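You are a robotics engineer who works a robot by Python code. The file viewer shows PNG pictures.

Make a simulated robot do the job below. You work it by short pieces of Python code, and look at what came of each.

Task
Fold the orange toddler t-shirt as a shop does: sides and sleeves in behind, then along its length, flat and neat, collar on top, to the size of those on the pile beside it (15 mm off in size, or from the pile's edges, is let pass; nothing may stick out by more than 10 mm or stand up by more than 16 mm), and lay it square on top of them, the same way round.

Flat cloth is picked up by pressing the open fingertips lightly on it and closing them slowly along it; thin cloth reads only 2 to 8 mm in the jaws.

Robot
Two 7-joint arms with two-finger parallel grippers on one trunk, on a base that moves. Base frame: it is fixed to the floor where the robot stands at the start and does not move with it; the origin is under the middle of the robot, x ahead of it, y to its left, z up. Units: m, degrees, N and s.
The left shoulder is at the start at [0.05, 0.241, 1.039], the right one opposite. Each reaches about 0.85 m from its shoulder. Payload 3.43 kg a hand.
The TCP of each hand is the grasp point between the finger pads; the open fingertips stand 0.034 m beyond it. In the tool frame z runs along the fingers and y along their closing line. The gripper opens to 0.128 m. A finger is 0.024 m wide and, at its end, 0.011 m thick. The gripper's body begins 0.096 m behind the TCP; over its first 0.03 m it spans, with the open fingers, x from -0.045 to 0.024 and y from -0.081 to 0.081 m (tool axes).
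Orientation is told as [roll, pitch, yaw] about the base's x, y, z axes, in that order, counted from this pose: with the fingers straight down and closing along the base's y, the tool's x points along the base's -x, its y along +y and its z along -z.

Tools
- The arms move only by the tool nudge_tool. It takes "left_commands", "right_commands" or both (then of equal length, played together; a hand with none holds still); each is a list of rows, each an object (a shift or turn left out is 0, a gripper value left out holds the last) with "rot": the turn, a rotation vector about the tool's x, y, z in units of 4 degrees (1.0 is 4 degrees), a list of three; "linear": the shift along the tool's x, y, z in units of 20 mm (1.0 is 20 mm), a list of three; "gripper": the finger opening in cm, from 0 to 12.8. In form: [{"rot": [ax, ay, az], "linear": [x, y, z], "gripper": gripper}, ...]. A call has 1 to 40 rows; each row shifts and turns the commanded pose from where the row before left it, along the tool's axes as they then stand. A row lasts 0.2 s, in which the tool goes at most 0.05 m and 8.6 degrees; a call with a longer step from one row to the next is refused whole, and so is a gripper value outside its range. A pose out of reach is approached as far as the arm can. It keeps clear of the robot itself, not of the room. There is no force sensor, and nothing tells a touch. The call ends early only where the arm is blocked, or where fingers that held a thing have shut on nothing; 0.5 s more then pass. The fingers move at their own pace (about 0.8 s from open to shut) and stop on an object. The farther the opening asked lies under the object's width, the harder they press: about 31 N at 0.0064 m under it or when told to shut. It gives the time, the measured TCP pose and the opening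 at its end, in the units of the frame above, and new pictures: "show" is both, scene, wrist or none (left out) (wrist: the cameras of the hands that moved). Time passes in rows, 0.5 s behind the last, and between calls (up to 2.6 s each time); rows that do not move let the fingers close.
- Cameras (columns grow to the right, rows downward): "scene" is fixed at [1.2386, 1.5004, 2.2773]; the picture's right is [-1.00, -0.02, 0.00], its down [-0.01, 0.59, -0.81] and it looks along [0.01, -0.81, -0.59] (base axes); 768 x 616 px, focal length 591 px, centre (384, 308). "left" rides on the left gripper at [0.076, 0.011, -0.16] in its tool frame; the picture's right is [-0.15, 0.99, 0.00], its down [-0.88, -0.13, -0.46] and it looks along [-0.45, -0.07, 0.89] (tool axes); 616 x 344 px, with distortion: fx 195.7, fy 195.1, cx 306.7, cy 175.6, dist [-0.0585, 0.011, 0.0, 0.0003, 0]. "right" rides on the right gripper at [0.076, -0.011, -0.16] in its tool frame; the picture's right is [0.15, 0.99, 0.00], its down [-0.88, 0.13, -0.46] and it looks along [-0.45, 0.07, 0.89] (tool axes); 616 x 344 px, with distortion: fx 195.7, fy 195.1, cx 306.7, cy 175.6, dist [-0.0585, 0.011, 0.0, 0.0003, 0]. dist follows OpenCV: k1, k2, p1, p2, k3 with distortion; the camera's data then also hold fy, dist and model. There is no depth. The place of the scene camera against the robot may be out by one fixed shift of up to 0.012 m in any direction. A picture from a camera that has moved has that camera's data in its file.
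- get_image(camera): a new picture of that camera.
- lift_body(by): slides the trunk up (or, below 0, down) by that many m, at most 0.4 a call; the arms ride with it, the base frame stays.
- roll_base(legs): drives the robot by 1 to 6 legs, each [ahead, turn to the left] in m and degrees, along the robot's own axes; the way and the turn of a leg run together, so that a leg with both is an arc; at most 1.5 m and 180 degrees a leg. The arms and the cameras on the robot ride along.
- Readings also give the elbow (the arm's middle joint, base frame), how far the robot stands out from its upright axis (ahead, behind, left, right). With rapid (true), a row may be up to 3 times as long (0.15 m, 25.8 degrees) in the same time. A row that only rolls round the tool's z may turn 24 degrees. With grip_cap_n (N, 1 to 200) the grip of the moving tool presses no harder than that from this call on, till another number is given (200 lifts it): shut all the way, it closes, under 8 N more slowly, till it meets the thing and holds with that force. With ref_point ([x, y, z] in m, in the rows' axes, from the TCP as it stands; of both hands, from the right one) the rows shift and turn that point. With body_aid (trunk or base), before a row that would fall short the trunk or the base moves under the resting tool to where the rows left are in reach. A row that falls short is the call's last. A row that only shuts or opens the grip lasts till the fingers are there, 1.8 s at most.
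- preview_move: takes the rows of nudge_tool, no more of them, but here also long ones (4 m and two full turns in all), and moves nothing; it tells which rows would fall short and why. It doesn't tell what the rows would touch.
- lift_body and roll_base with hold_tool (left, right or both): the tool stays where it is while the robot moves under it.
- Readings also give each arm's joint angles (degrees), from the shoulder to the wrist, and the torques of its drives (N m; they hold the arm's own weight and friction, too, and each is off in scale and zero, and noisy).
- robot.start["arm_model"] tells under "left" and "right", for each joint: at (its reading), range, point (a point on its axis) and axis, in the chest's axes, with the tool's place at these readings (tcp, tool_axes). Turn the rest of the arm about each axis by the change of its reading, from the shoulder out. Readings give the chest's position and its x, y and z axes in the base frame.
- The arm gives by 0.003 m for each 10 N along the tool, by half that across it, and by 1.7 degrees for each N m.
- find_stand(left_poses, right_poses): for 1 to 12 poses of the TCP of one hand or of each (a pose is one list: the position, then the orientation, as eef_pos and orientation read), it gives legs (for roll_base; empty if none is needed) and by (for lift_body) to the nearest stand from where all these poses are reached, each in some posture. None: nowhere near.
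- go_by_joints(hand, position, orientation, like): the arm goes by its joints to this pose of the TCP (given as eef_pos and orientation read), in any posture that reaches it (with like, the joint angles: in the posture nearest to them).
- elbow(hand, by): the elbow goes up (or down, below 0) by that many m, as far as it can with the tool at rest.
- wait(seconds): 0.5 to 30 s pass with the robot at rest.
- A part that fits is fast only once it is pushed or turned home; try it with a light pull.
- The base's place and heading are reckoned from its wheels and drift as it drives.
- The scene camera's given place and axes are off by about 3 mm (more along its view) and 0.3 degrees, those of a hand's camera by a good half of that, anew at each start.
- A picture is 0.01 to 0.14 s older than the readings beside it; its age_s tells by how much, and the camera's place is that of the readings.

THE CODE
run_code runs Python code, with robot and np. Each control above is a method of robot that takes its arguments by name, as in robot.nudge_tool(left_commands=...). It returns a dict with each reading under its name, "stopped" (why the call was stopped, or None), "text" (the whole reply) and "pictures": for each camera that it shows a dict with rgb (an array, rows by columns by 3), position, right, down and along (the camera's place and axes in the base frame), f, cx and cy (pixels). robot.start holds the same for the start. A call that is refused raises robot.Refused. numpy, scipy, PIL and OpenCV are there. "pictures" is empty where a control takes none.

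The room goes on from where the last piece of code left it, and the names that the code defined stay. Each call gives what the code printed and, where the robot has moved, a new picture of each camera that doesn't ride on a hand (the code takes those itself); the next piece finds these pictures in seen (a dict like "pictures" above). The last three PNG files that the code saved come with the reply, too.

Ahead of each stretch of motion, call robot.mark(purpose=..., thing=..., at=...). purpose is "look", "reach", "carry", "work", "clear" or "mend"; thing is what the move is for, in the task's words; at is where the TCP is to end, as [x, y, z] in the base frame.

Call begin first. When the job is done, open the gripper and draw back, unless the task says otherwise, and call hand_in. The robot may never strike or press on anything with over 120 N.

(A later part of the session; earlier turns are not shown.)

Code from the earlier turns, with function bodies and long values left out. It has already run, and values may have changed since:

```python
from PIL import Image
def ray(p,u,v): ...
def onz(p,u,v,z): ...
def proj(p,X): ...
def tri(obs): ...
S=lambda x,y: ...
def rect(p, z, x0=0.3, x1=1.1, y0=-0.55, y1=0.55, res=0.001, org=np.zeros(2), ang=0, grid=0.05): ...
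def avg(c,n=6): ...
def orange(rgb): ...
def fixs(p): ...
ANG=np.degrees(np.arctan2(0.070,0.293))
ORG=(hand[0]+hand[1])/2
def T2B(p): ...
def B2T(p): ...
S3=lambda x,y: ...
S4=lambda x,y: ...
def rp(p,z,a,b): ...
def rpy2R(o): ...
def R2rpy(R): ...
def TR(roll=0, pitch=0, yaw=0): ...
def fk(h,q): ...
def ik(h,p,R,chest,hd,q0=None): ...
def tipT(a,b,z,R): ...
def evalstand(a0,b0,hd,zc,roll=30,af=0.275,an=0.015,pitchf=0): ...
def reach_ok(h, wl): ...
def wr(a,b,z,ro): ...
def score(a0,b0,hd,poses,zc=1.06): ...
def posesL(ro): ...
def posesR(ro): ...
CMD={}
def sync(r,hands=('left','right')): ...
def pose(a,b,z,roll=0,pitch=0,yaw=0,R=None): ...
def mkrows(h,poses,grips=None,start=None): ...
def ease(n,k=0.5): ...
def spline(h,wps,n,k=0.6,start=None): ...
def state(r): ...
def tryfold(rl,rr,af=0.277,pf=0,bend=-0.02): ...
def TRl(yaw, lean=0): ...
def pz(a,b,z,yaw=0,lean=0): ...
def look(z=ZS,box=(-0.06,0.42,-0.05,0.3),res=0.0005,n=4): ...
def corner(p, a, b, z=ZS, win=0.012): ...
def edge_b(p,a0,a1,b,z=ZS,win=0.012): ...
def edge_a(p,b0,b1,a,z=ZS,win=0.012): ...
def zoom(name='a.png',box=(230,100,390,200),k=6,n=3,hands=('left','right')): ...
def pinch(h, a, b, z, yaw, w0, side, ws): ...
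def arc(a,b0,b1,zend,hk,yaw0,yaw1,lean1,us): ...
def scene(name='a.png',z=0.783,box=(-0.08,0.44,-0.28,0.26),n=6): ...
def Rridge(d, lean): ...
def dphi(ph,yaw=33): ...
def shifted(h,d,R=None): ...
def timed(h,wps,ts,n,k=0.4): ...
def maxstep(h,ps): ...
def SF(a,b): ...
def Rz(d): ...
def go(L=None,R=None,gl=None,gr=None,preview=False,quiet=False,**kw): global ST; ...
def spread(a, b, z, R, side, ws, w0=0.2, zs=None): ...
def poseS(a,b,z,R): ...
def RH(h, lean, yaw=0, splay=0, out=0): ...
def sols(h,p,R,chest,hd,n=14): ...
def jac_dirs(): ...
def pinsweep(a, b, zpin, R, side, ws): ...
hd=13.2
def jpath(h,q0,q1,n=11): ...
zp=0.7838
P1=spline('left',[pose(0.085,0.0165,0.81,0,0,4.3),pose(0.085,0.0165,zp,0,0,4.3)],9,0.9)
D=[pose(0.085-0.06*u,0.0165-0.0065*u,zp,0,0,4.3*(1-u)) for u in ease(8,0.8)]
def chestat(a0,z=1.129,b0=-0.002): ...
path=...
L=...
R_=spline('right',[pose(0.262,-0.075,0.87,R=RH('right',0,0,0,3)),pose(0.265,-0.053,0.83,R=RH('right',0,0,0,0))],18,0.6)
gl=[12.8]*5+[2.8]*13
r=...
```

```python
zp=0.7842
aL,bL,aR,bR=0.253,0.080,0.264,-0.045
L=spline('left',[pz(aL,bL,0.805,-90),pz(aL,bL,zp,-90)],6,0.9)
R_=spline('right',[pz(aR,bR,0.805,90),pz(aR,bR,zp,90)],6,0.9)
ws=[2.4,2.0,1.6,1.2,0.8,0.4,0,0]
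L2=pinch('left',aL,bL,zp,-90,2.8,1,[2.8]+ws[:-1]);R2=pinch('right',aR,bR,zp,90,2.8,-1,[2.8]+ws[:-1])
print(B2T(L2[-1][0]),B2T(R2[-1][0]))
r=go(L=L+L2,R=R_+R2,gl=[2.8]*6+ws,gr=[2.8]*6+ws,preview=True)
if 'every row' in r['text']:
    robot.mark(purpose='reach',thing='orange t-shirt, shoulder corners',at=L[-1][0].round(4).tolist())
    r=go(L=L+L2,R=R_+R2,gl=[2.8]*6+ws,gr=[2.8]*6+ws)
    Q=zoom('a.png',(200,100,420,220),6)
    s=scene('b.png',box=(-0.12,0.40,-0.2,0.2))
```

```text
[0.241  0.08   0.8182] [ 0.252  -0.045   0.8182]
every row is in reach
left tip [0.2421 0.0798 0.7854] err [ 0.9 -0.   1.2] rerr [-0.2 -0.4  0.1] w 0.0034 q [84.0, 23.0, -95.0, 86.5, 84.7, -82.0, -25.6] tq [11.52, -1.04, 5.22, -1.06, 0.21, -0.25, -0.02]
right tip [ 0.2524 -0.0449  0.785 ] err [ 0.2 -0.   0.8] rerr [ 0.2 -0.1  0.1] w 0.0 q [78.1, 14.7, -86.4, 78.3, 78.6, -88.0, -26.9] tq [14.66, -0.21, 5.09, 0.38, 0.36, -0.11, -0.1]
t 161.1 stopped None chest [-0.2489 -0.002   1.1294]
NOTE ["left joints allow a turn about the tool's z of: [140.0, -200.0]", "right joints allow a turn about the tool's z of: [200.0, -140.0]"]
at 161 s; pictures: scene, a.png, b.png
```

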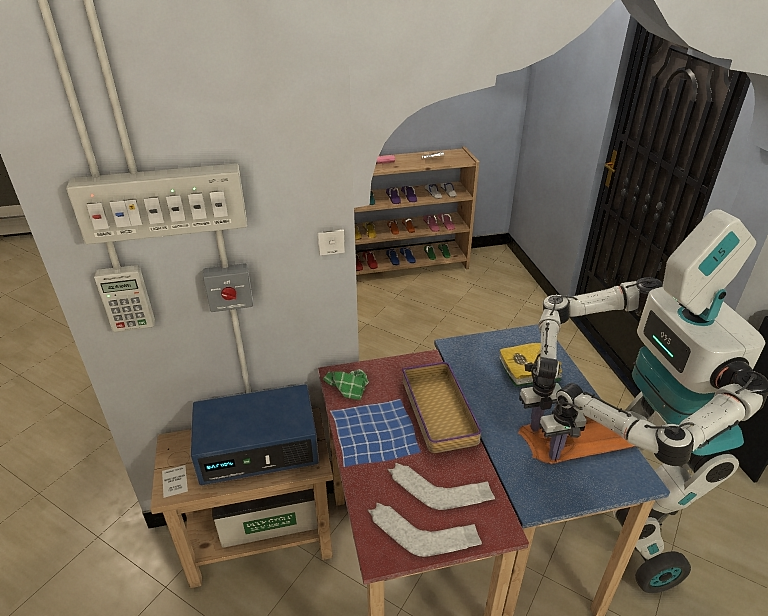

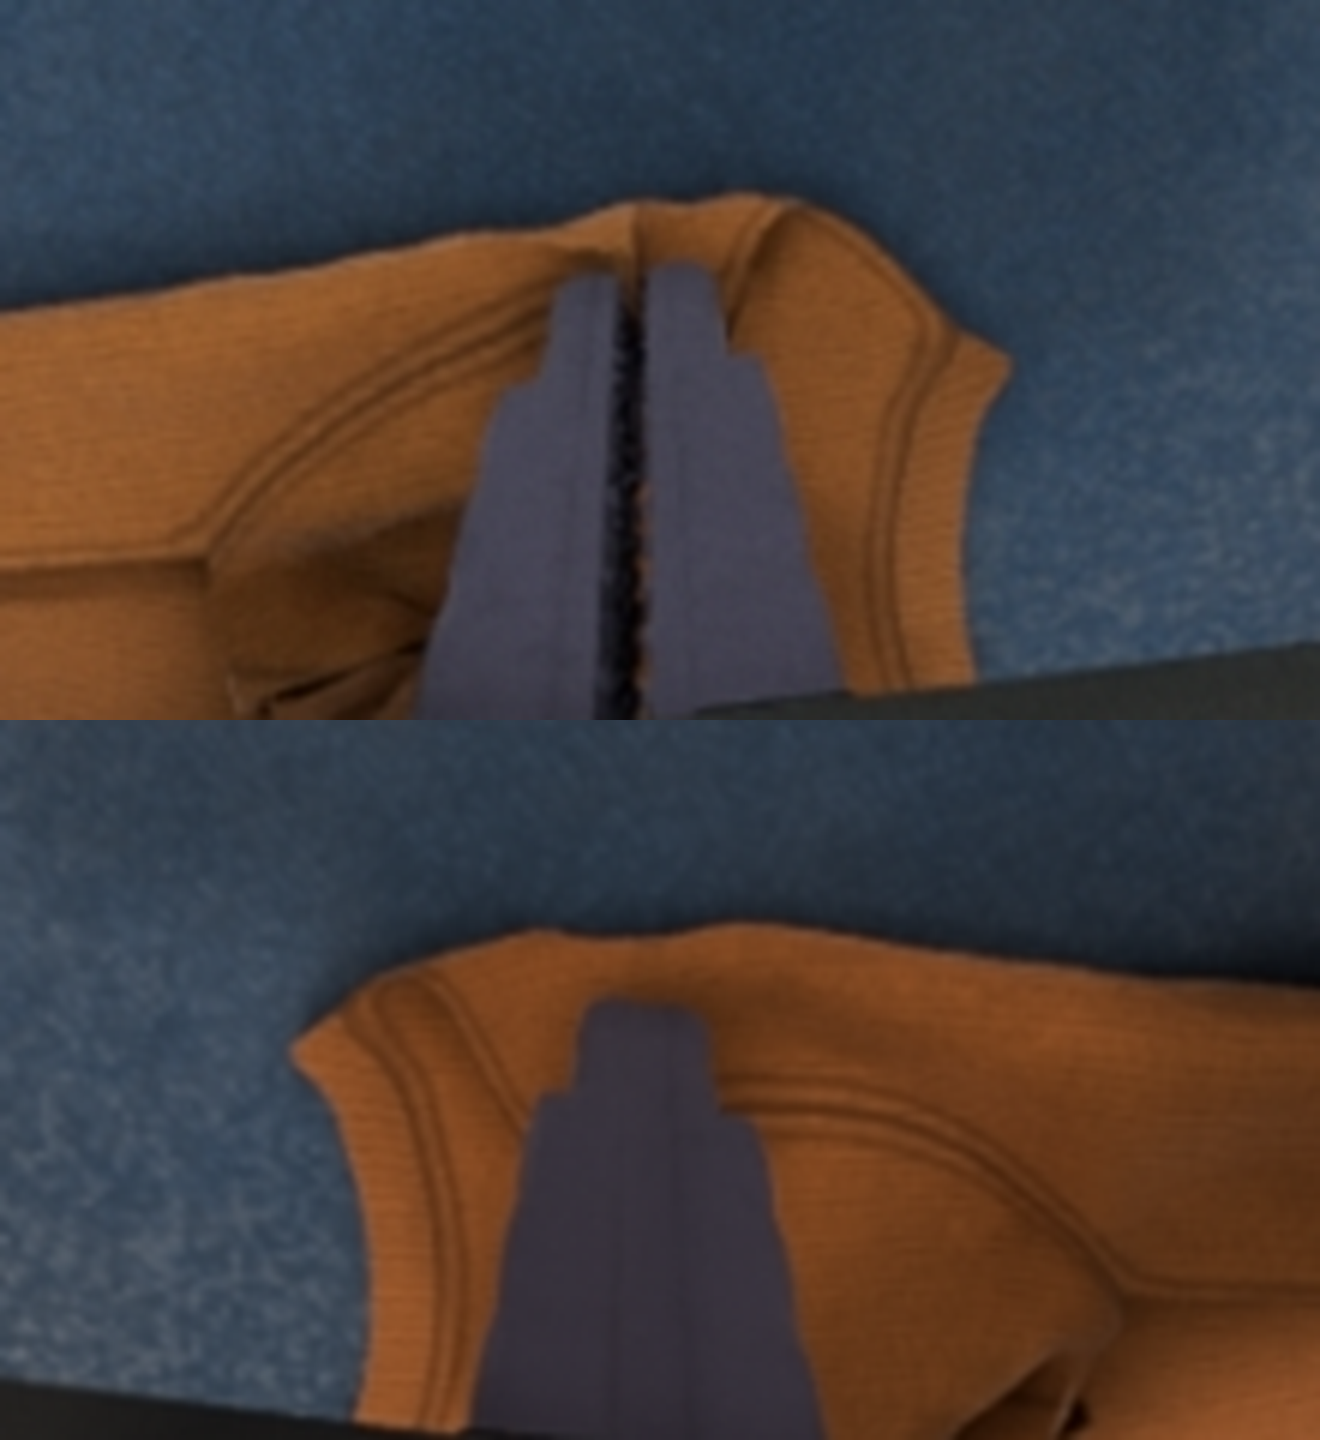

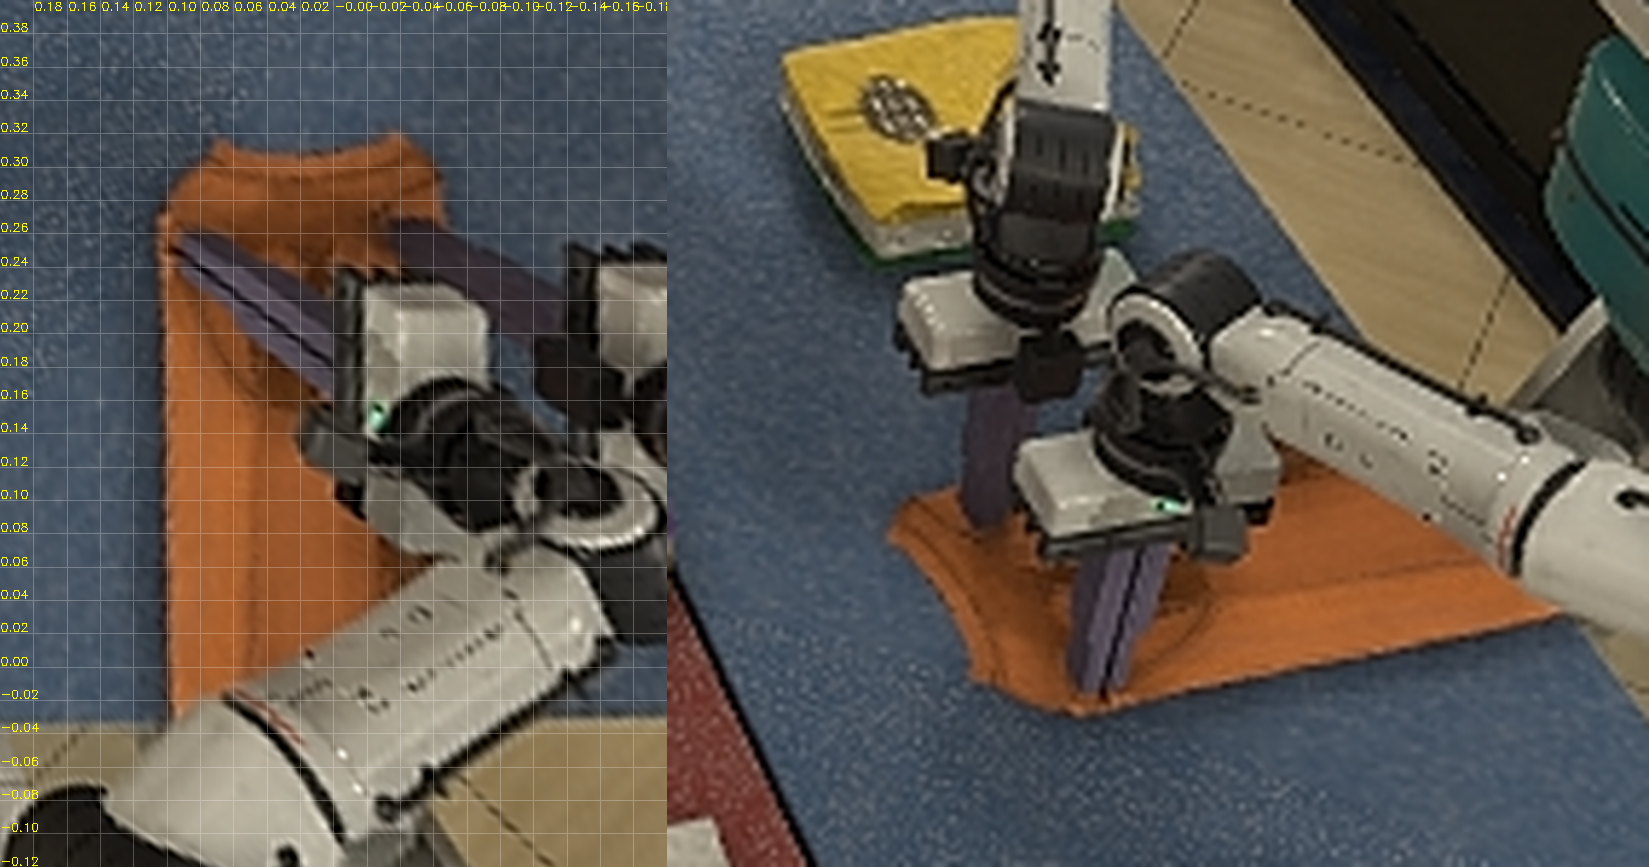

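```python
Q=look(0.788,(-0.12,0.36,-0.11,0.14),0.0005)
```

```text
at 161 s; pictures: a.png, b.png, c.png
```

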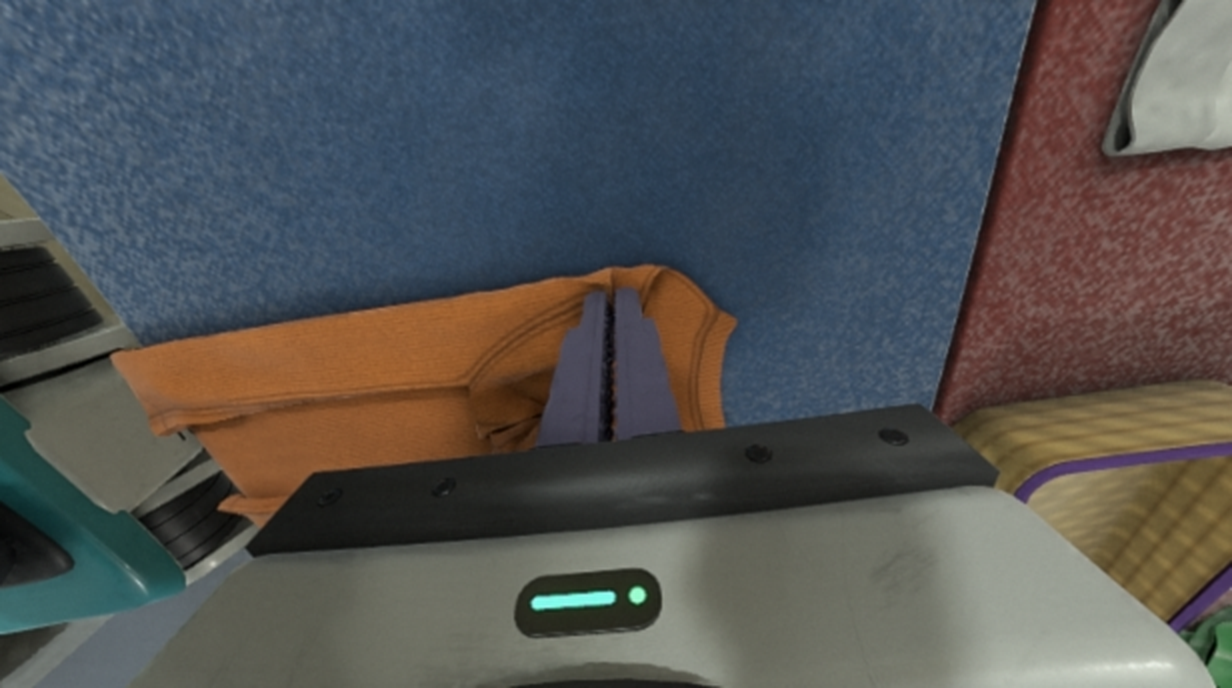

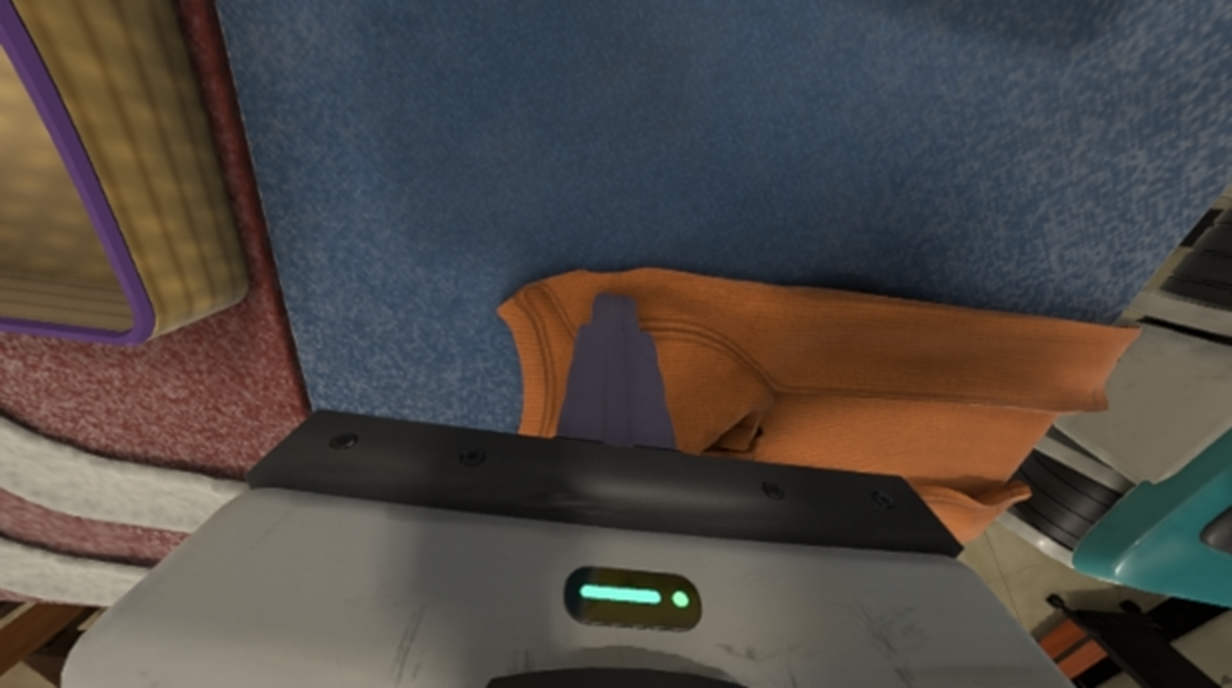

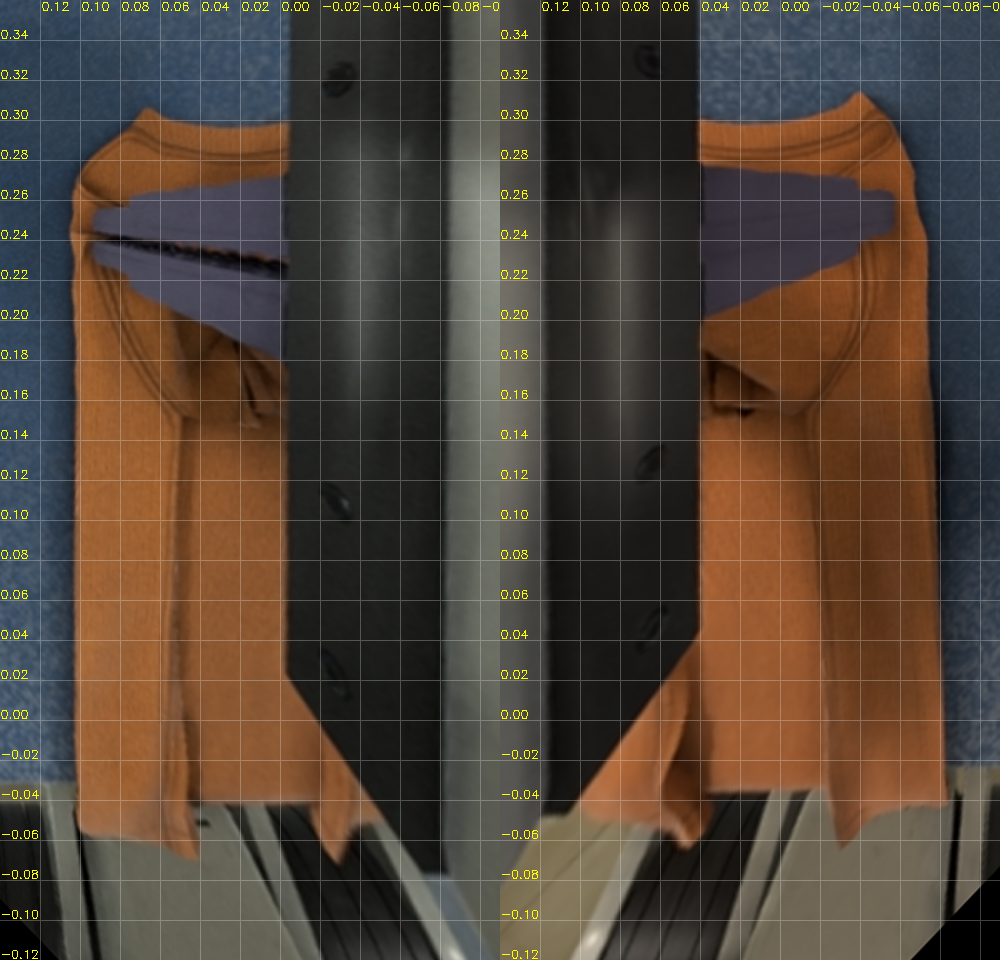

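```python
zp=0.7835;aR,bR=0.254,-0.043
R1=[pz(0.2525,-0.045,0.790,90),pz(0.253,-0.0445,0.797,90),pz(0.254,-0.0435,0.802,90),pz(aR,bR,0.803,90),pz(aR,bR,0.799,90),pz(aR,bR,0.792,90),pz(aR,bR,0.786,90),pz(aR,bR,zp,90)]
ws=[3.0,2.6,2.2,1.8,1.4,1.0,0.6,0,0]
R2=pinch('right',aR,bR,zp,90,3.4,-1,[3.4]+ws[:-1])
g=[0,3.4]+[3.4]*6+ws
r=go(R=R1+R2,gr=g,preview=True)
if 'every row' in r['text']:
    robot.mark(purpose='mend',thing='orange t-shirt, right shoulder corner',at=R2[-1][0].round(4).tolist())
    r=go(R=R1+R2,gr=g)
    Q=zoom('a.png',(200,100,420,220),6)
    Image.fromarray(np.hstack([rect(Q[c],0.788,-0.12,0.36,-0.11,0.14,0.0005,ORG,ANG,0.02) for c in Q])).save('c.png')
```

```text
every row is in reach
left tip [0.242  0.0798 0.7854] err [ 0.8 -0.1  1.2] rerr [-0.1 -0.3  0.1] w 0.0034 q [84.1, 23.0, -95.0, 86.5, 84.8, -82.0, -25.6] tq [11.55, -0.61, 5.21, -0.88, 0.21, -0.19, -0.02]
right tip [ 0.2397 -0.042   0.785 ] err [0.5 0.8 1.5] rerr [ 0.3 -0.1  0.3] w 0.0023 q [78.4, 15.5, -87.2, 81.6, 79.0, -87.7, -24.5] tq [13.41, 0.36, 4.97, 0.89, 0.47, 0.02, -0.12]
t 165.7 stopped None chest [-0.2489 -0.002   1.129 ]
NOTE ["right joints allow a turn about the tool's z of: [200.0, -140.0]"]
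at 166 s; pictures: scene, a.png, c.png
```

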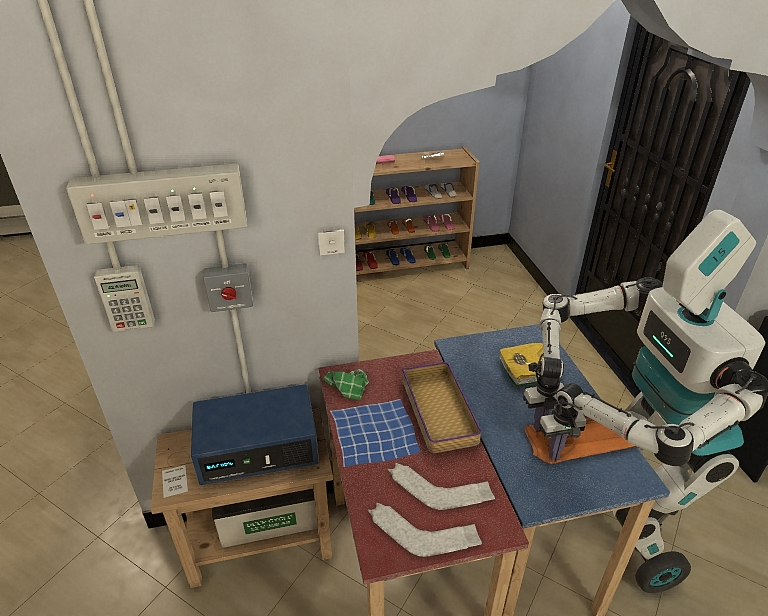

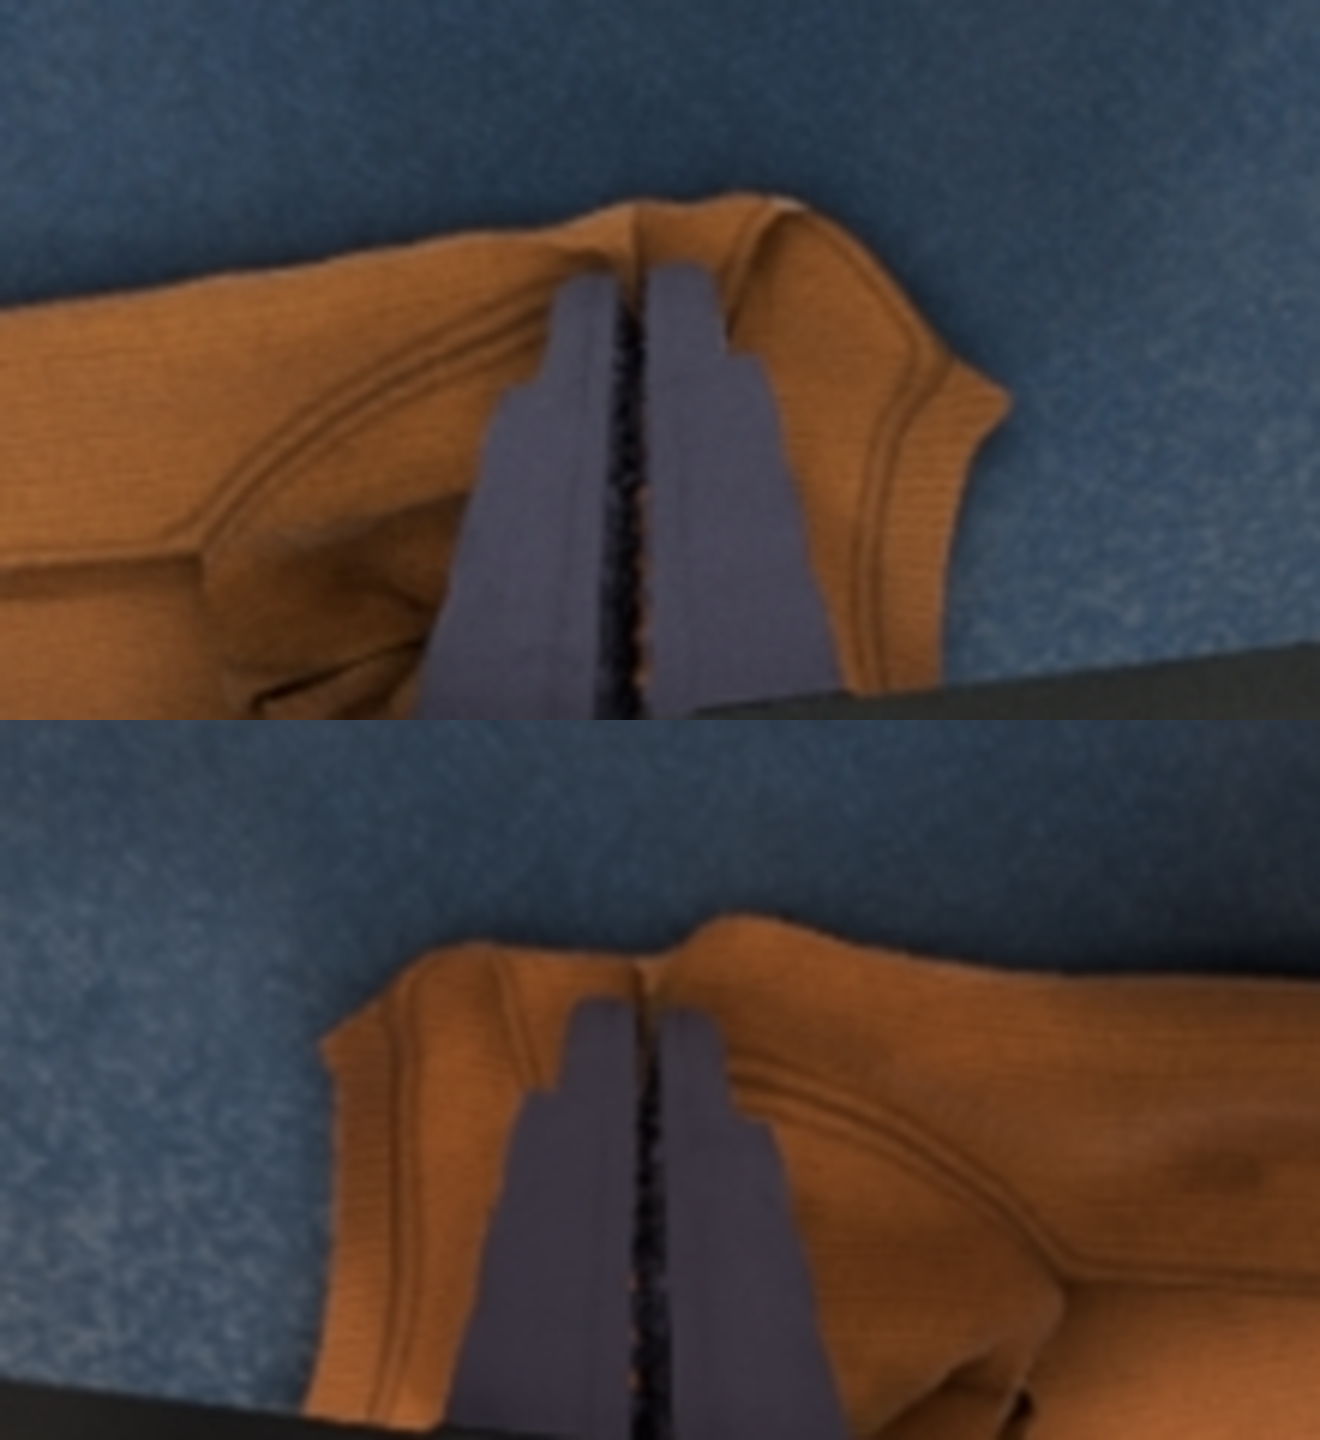

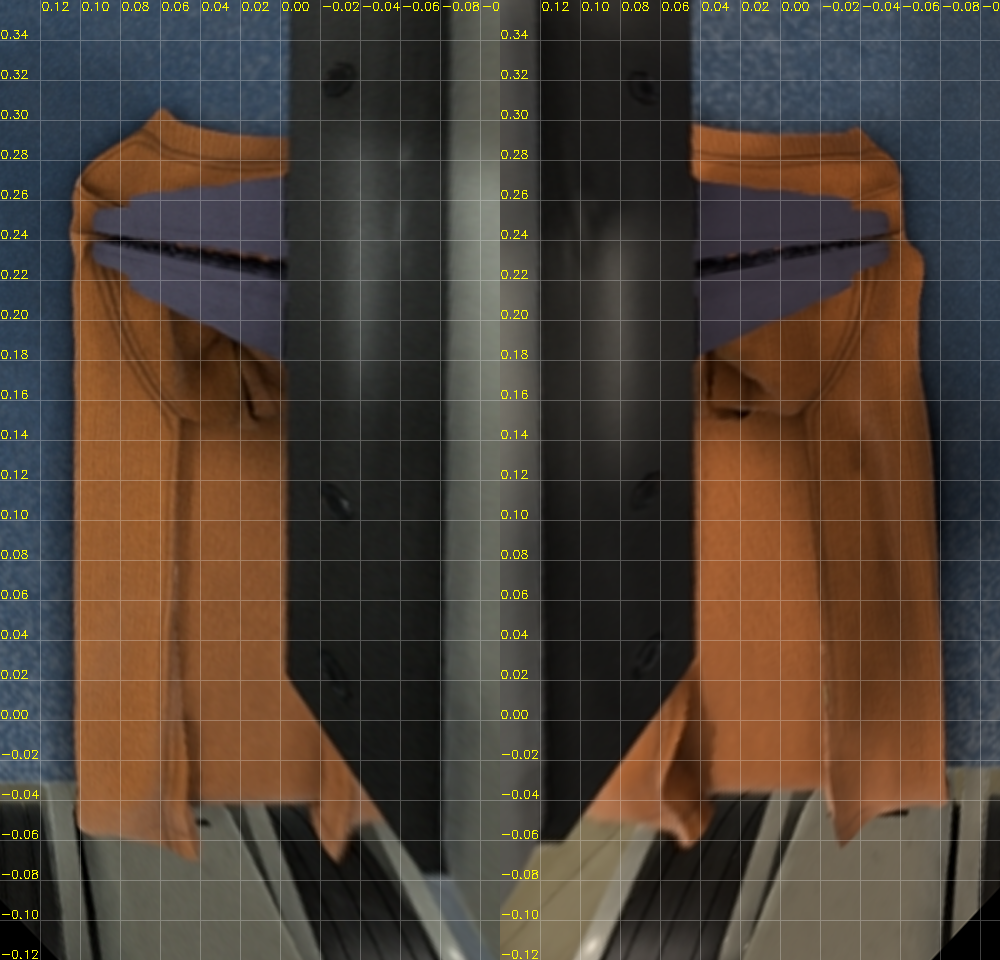

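```python
def FP(h,a,z,lean,splay,b): return pose(a,b,z,R=RH(h,lean,0,splay,0))
L=timed('left',[FP('left',0.234,0.804,13,3,0.080),FP('left',0.210,0.842,36,8,0.079)],[0.36,1],9,0.7)
R_=timed('right',[FP('right',0.233,0.804,13,3,-0.047),FP('right',0.209,0.842,36,8,-0.054)],[0.36,1],9,0.7)
print(maxstep('left',L),maxstep('right',R_))
r=go(L=L,R=R_,gl=[0]*9,gr=[0]*9,preview=True)
if 'every row' in r['text']:
    robot.mark(purpose='work',thing='orange t-shirt, fold along its length',at=L[-1][0].round(4).tolist())
    r=go(L=L,R=R_,gl=[0]*9,gr=[0]*9)
    Q=zoom('a.png',(120,70,500,250),3)
    s=scene('b.png',box=(-0.12,0.40,-0.2,0.2))
```

```text
(np.float64(0.011), np.float64(5.7)) (np.float64(0.011), np.float64(5.7))
every row is in reach
left tip [0.211  0.0783 0.8423] err [ 1.1 -0.5  0.4] rerr [-0.3  0.2 -0.2] w 0.0031 q [87.6, 34.6, -102.7, 129.8, 43.1, -81.1, 4.4] tq [9.35, -0.18, 5.47, -0.57, -0.77, -0.1, -0.01]
right tip [ 0.2089 -0.0535  0.8421] err [-0.1  0.5  0.1] rerr [-0.2 -0.1  0.2] w 0.0023 q [80.5, 28.3, -95.7, 126.5, 41.2, -88.0, 2.2] tq [13.17, -0.06, 5.94, 0.82, -0.38, 0.04, -0.21]
t 168.1 stopped None chest [-0.2485 -0.0019  1.13  ]
NOTE ["left joints allow a turn about the tool's z of: [220.0, -240.0]", "right joints allow a turn about the tool's z of: [240.0, -220.0]"]
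at 168 s; pictures: scene, a.png, b.png
```

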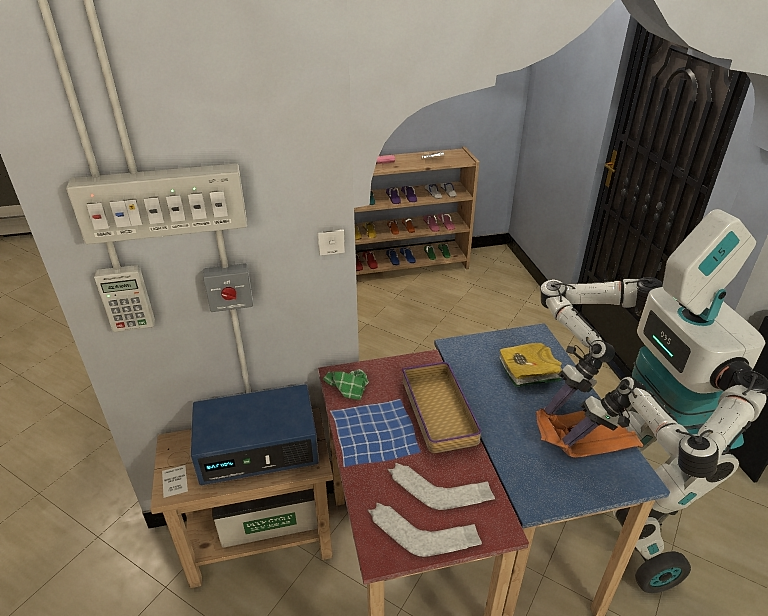

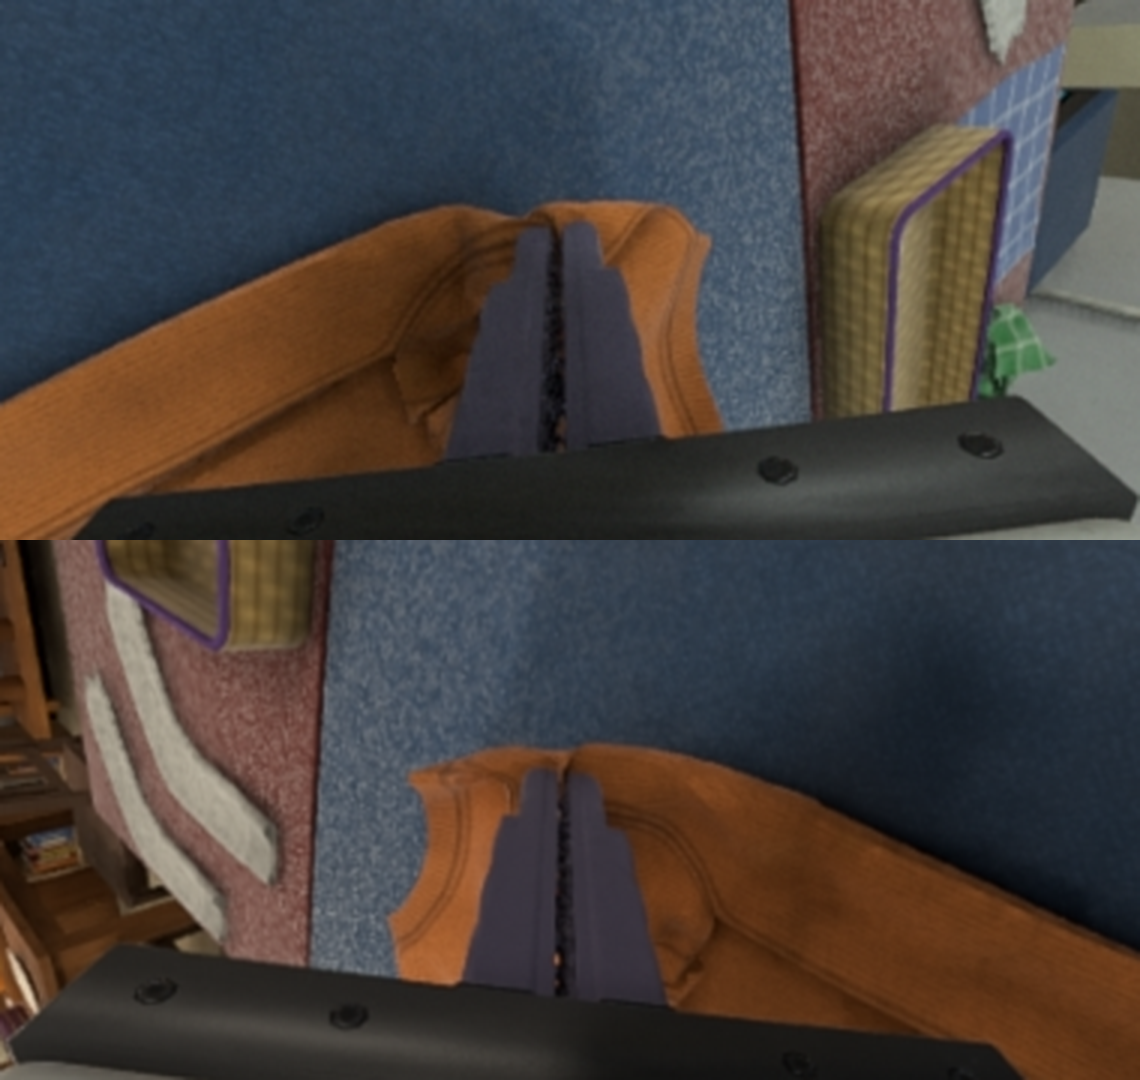

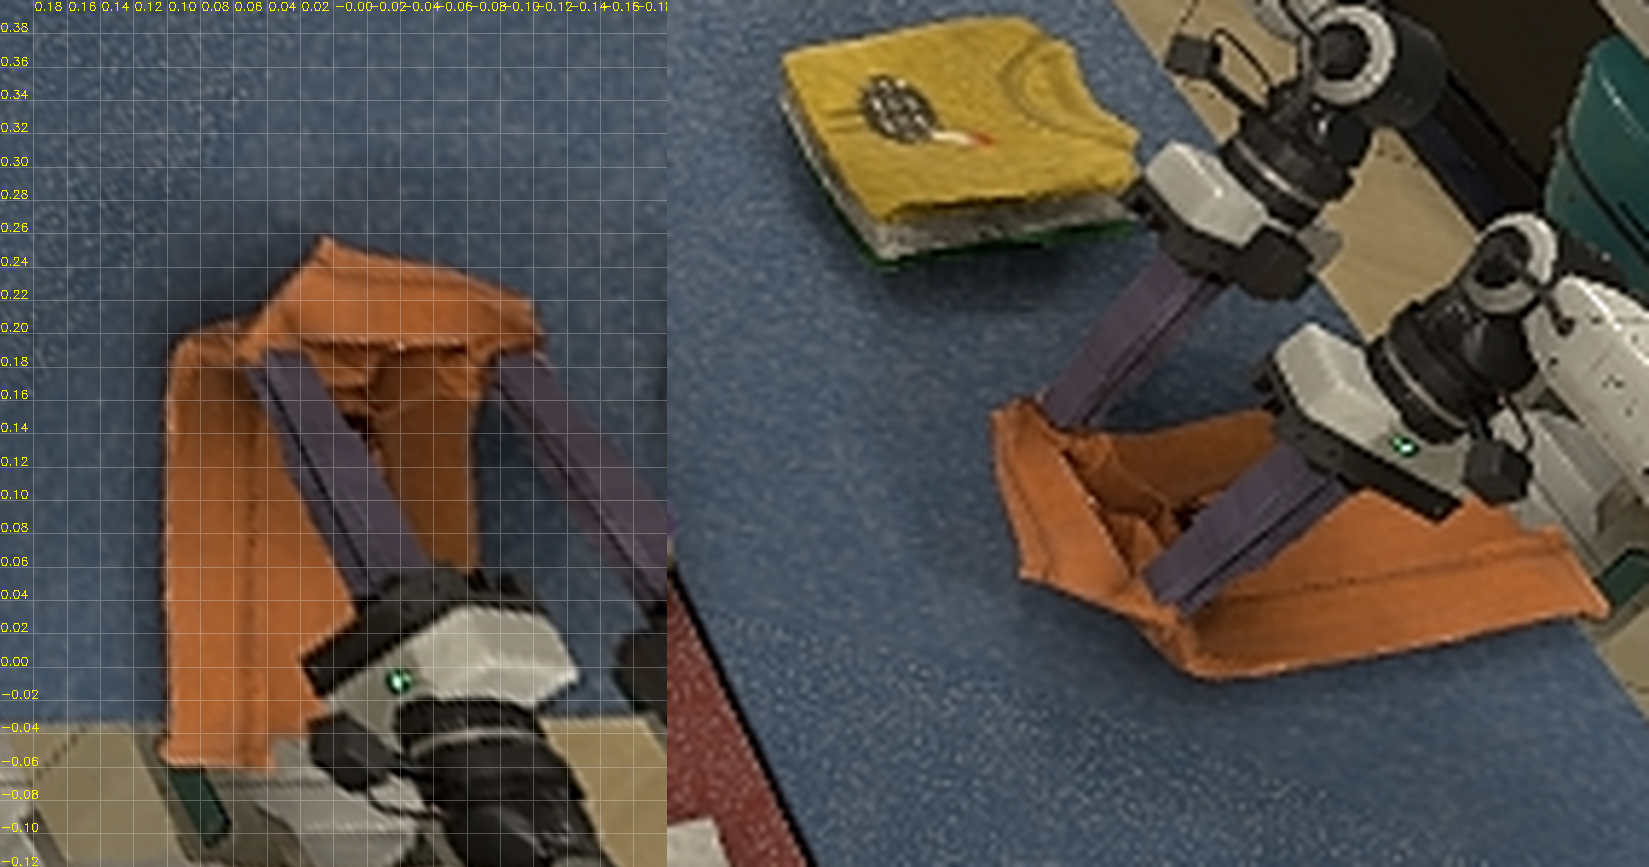

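```python
s0=s
robot.mark(purpose='work',thing='orange t-shirt, fold along its length',at=CMD['left'][0].round(4).tolist())
r=robot.roll_base(legs=[[-0.26,0]],hold_tool='both');ST=r;state(r);print(r['text'].split('robot x')[1][:200])
Q=zoom('a.png',(120,70,500,250),3)
s=scene('b.png',box=(-0.12,0.40,-0.2,0.2))
```

```text
left tip [0.2104 0.0749 0.842 ] err [ 0.3 -3.7 -0.1] rerr [-0.4 -0.2 -0.6] w 0.0031 q [86.2, 17.5, -97.6, 65.9, 62.4, -54.8, -38.1] tq [14.86, -0.17, 5.66, -1.28, -0.53, 0.32, 0.01]
right tip [ 0.2074 -0.0573  0.842 ] err [-1.7 -3.3 -0.1] rerr [ 0.2 -0.2 -0.2] w 0.0023 q [81.7, 12.9, -89.6, 63.0, 56.1, -59.4, -39.3] tq [18.4, 0.51, 5.93, 0.68, -0.32, 0.52, -0.12]
t 174.2 stopped None chest [-0.5096  0.0003  1.1314]
, y, heading: [-0.0021, 0.0004, 13.1]
stands out: [0.73, 0.28, 0.38, 0.35]
chest position: [-0.0012, 0.0024, 1.1314]
chest axes: [[0.9752, 0.2212, 0.0002], [-0.2212, 0.9752, 0.0], [-0.0002, 0.0, 1.0]]
at 174 s; pictures: scene, a.png, b.png
```

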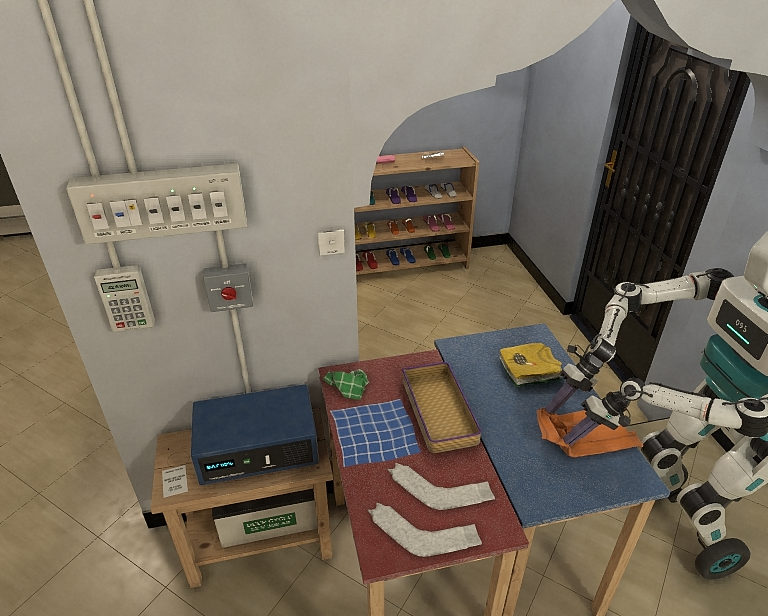

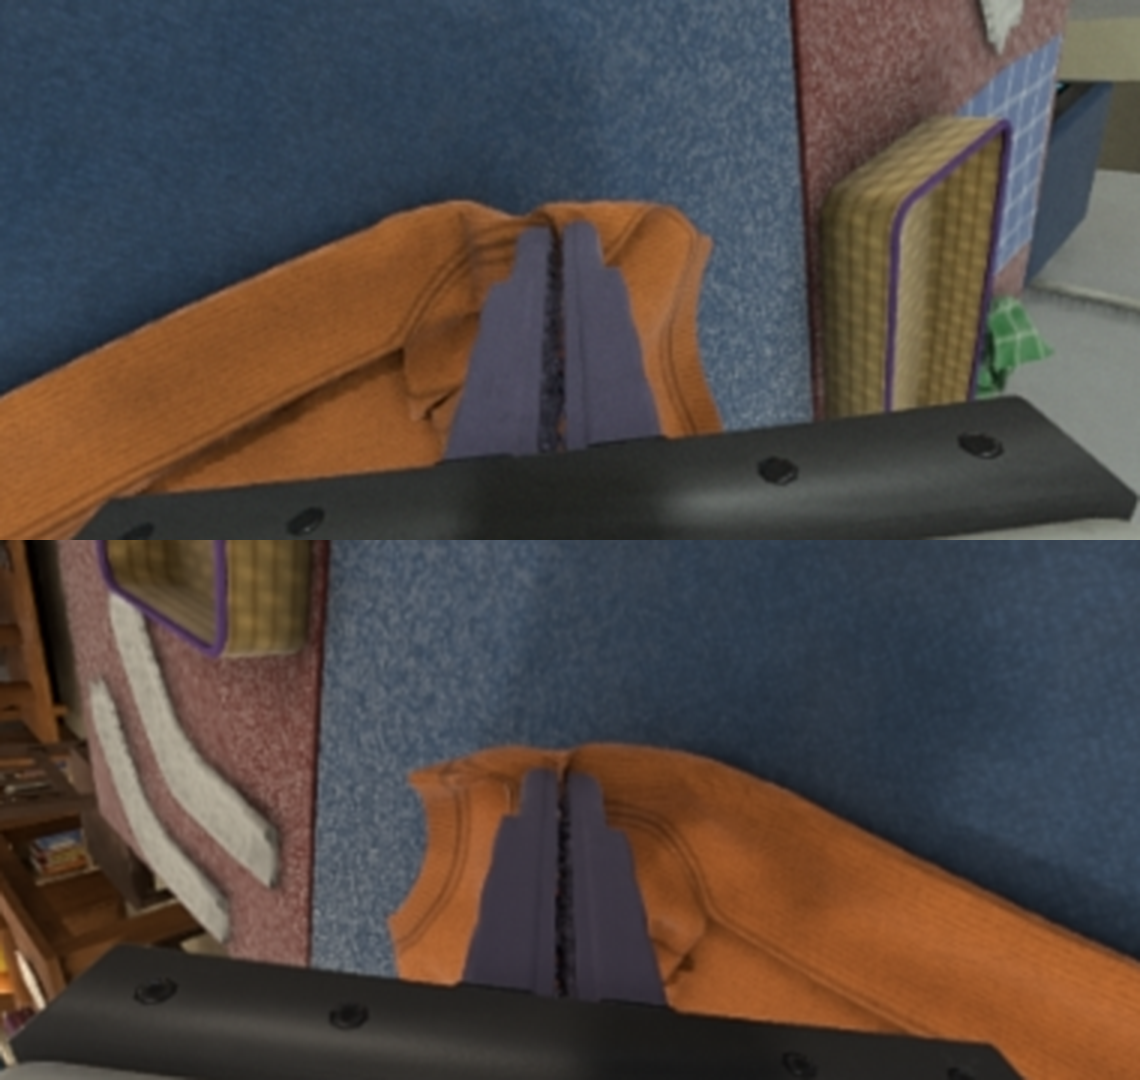

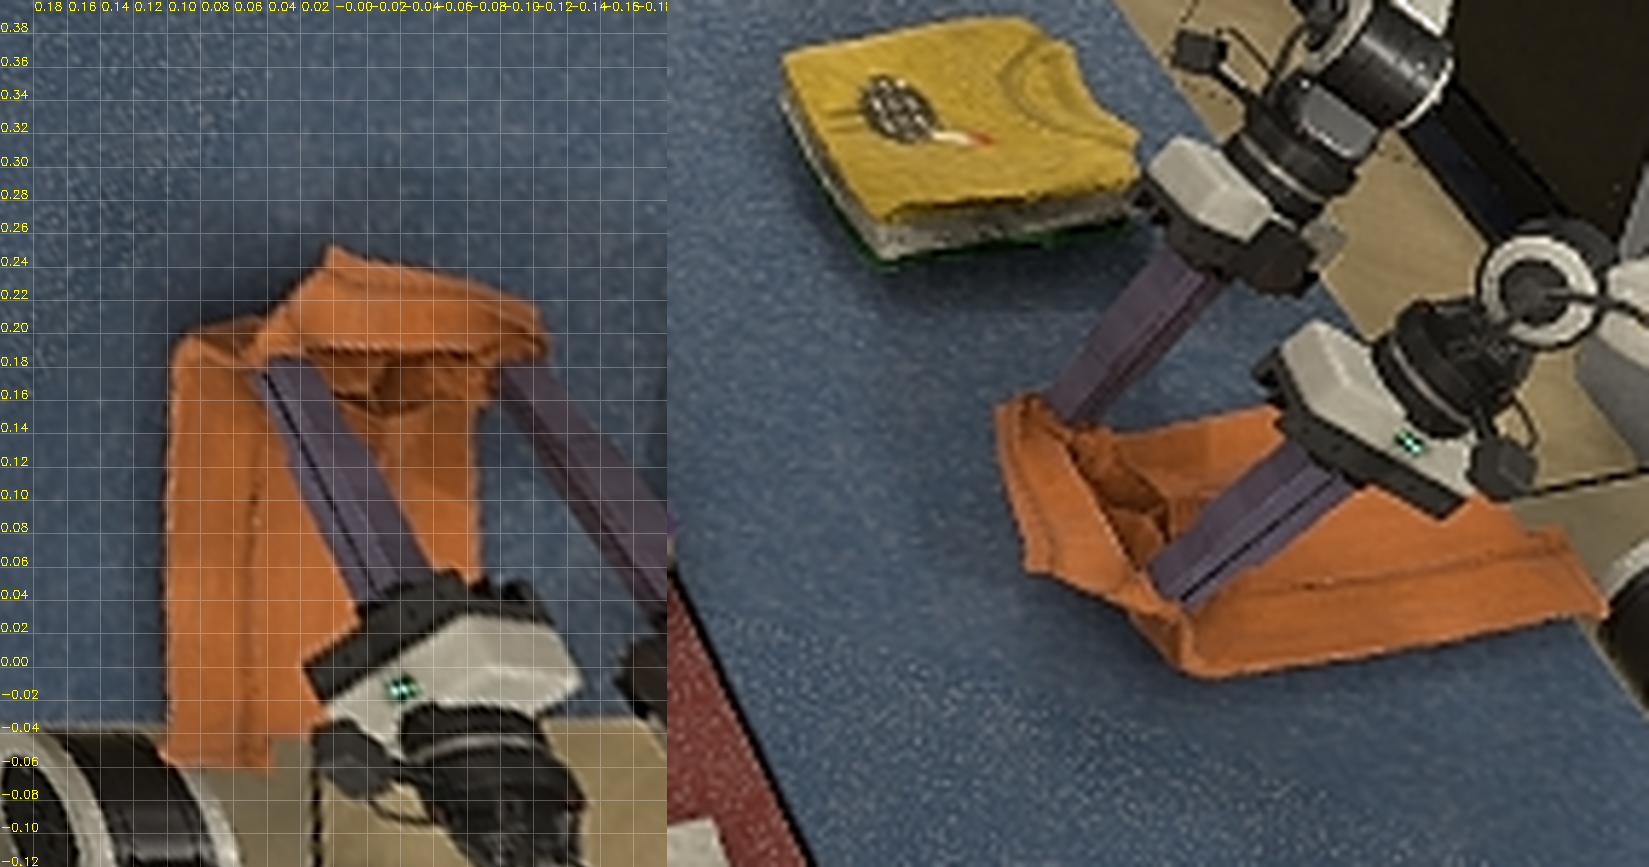

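```python
sync(r)
wp=[(0.186,0.882,54,10),(0.150,0.902,72,10),(0.105,0.905,90,10)]
L=spline('left',[FP('left',a+0.001,z,le,sp,0.079) for a,z,le,sp in wp],12,0.6)
R_=spline('right',[FP('right',a,z,le,sp,-0.056) for a,z,le,sp in wp],12,0.6)
wp2=[(0.06,0.888,102,10),(0.02,0.855,108,10),(-0.003,0.815,108,10)]
L2=spline('left',[FP('left',a+0.001,z,le,sp,0.079) for a,z,le,sp in wp2],12,0.6,start=L[-1])
R2=spline('right',[FP('right',a,z,le,sp,-0.056) for a,z,le,sp in wp2],12,0.6,start=R_[-1])
print(maxstep('left',L+L2),maxstep('right',R_+R2))
r=go(L=L+L2,R=R_+R2,gl=[0]*24,gr=[0]*24,preview=True)
if 'every row' in r['text']:
    robot.mark(purpose='work',thing='orange t-shirt, fold along its length',at=L2[-1][0].round(4).tolist())
    r=go(L=L,R=R_,gl=[0]*12,gr=[0]*12)
    Q=zoom('a.png',(120,70,500,250),3)
    s=scene('b.png',box=(-0.12,0.40,-0.2,0.2))
```

```text
(np.float64(0.017), np.float64(6.1)) (np.float64(0.017), np.float64(6.1))
every row is in reach
left tip [0.1062 0.0791 0.9043] err [ 0.3  0.2 -0.6] rerr [-0.2  0.1 -0.1] w 0.0031 q [63.9, 35.3, -103.4, 108.0, -36.9, -72.1, 19.9] tq [10.7, -0.25, 5.93, 1.04, -0.99, -0.43, -0.07]
right tip [ 0.1046 -0.0562  0.9048] err [-0.3 -0.3 -0.3] rerr [ 0.  -0.1  0.3] w 0.0023 q [59.6, 30.7, -98.1, 105.4, -37.8, -70.6, 15.2] tq [13.1, 1.13, 5.73, 2.35, -0.82, -0.14, -0.15]
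t 177.2 stopped None chest [-0.5094  0.0004  1.1315]
NOTE ["left joints allow a turn about the tool's z of: [220.0, -230.0]", "right joints allow a turn about the tool's z of: [220.0, -220.0]"]
at 187 s; pictures: scene, a.png, b.png
```

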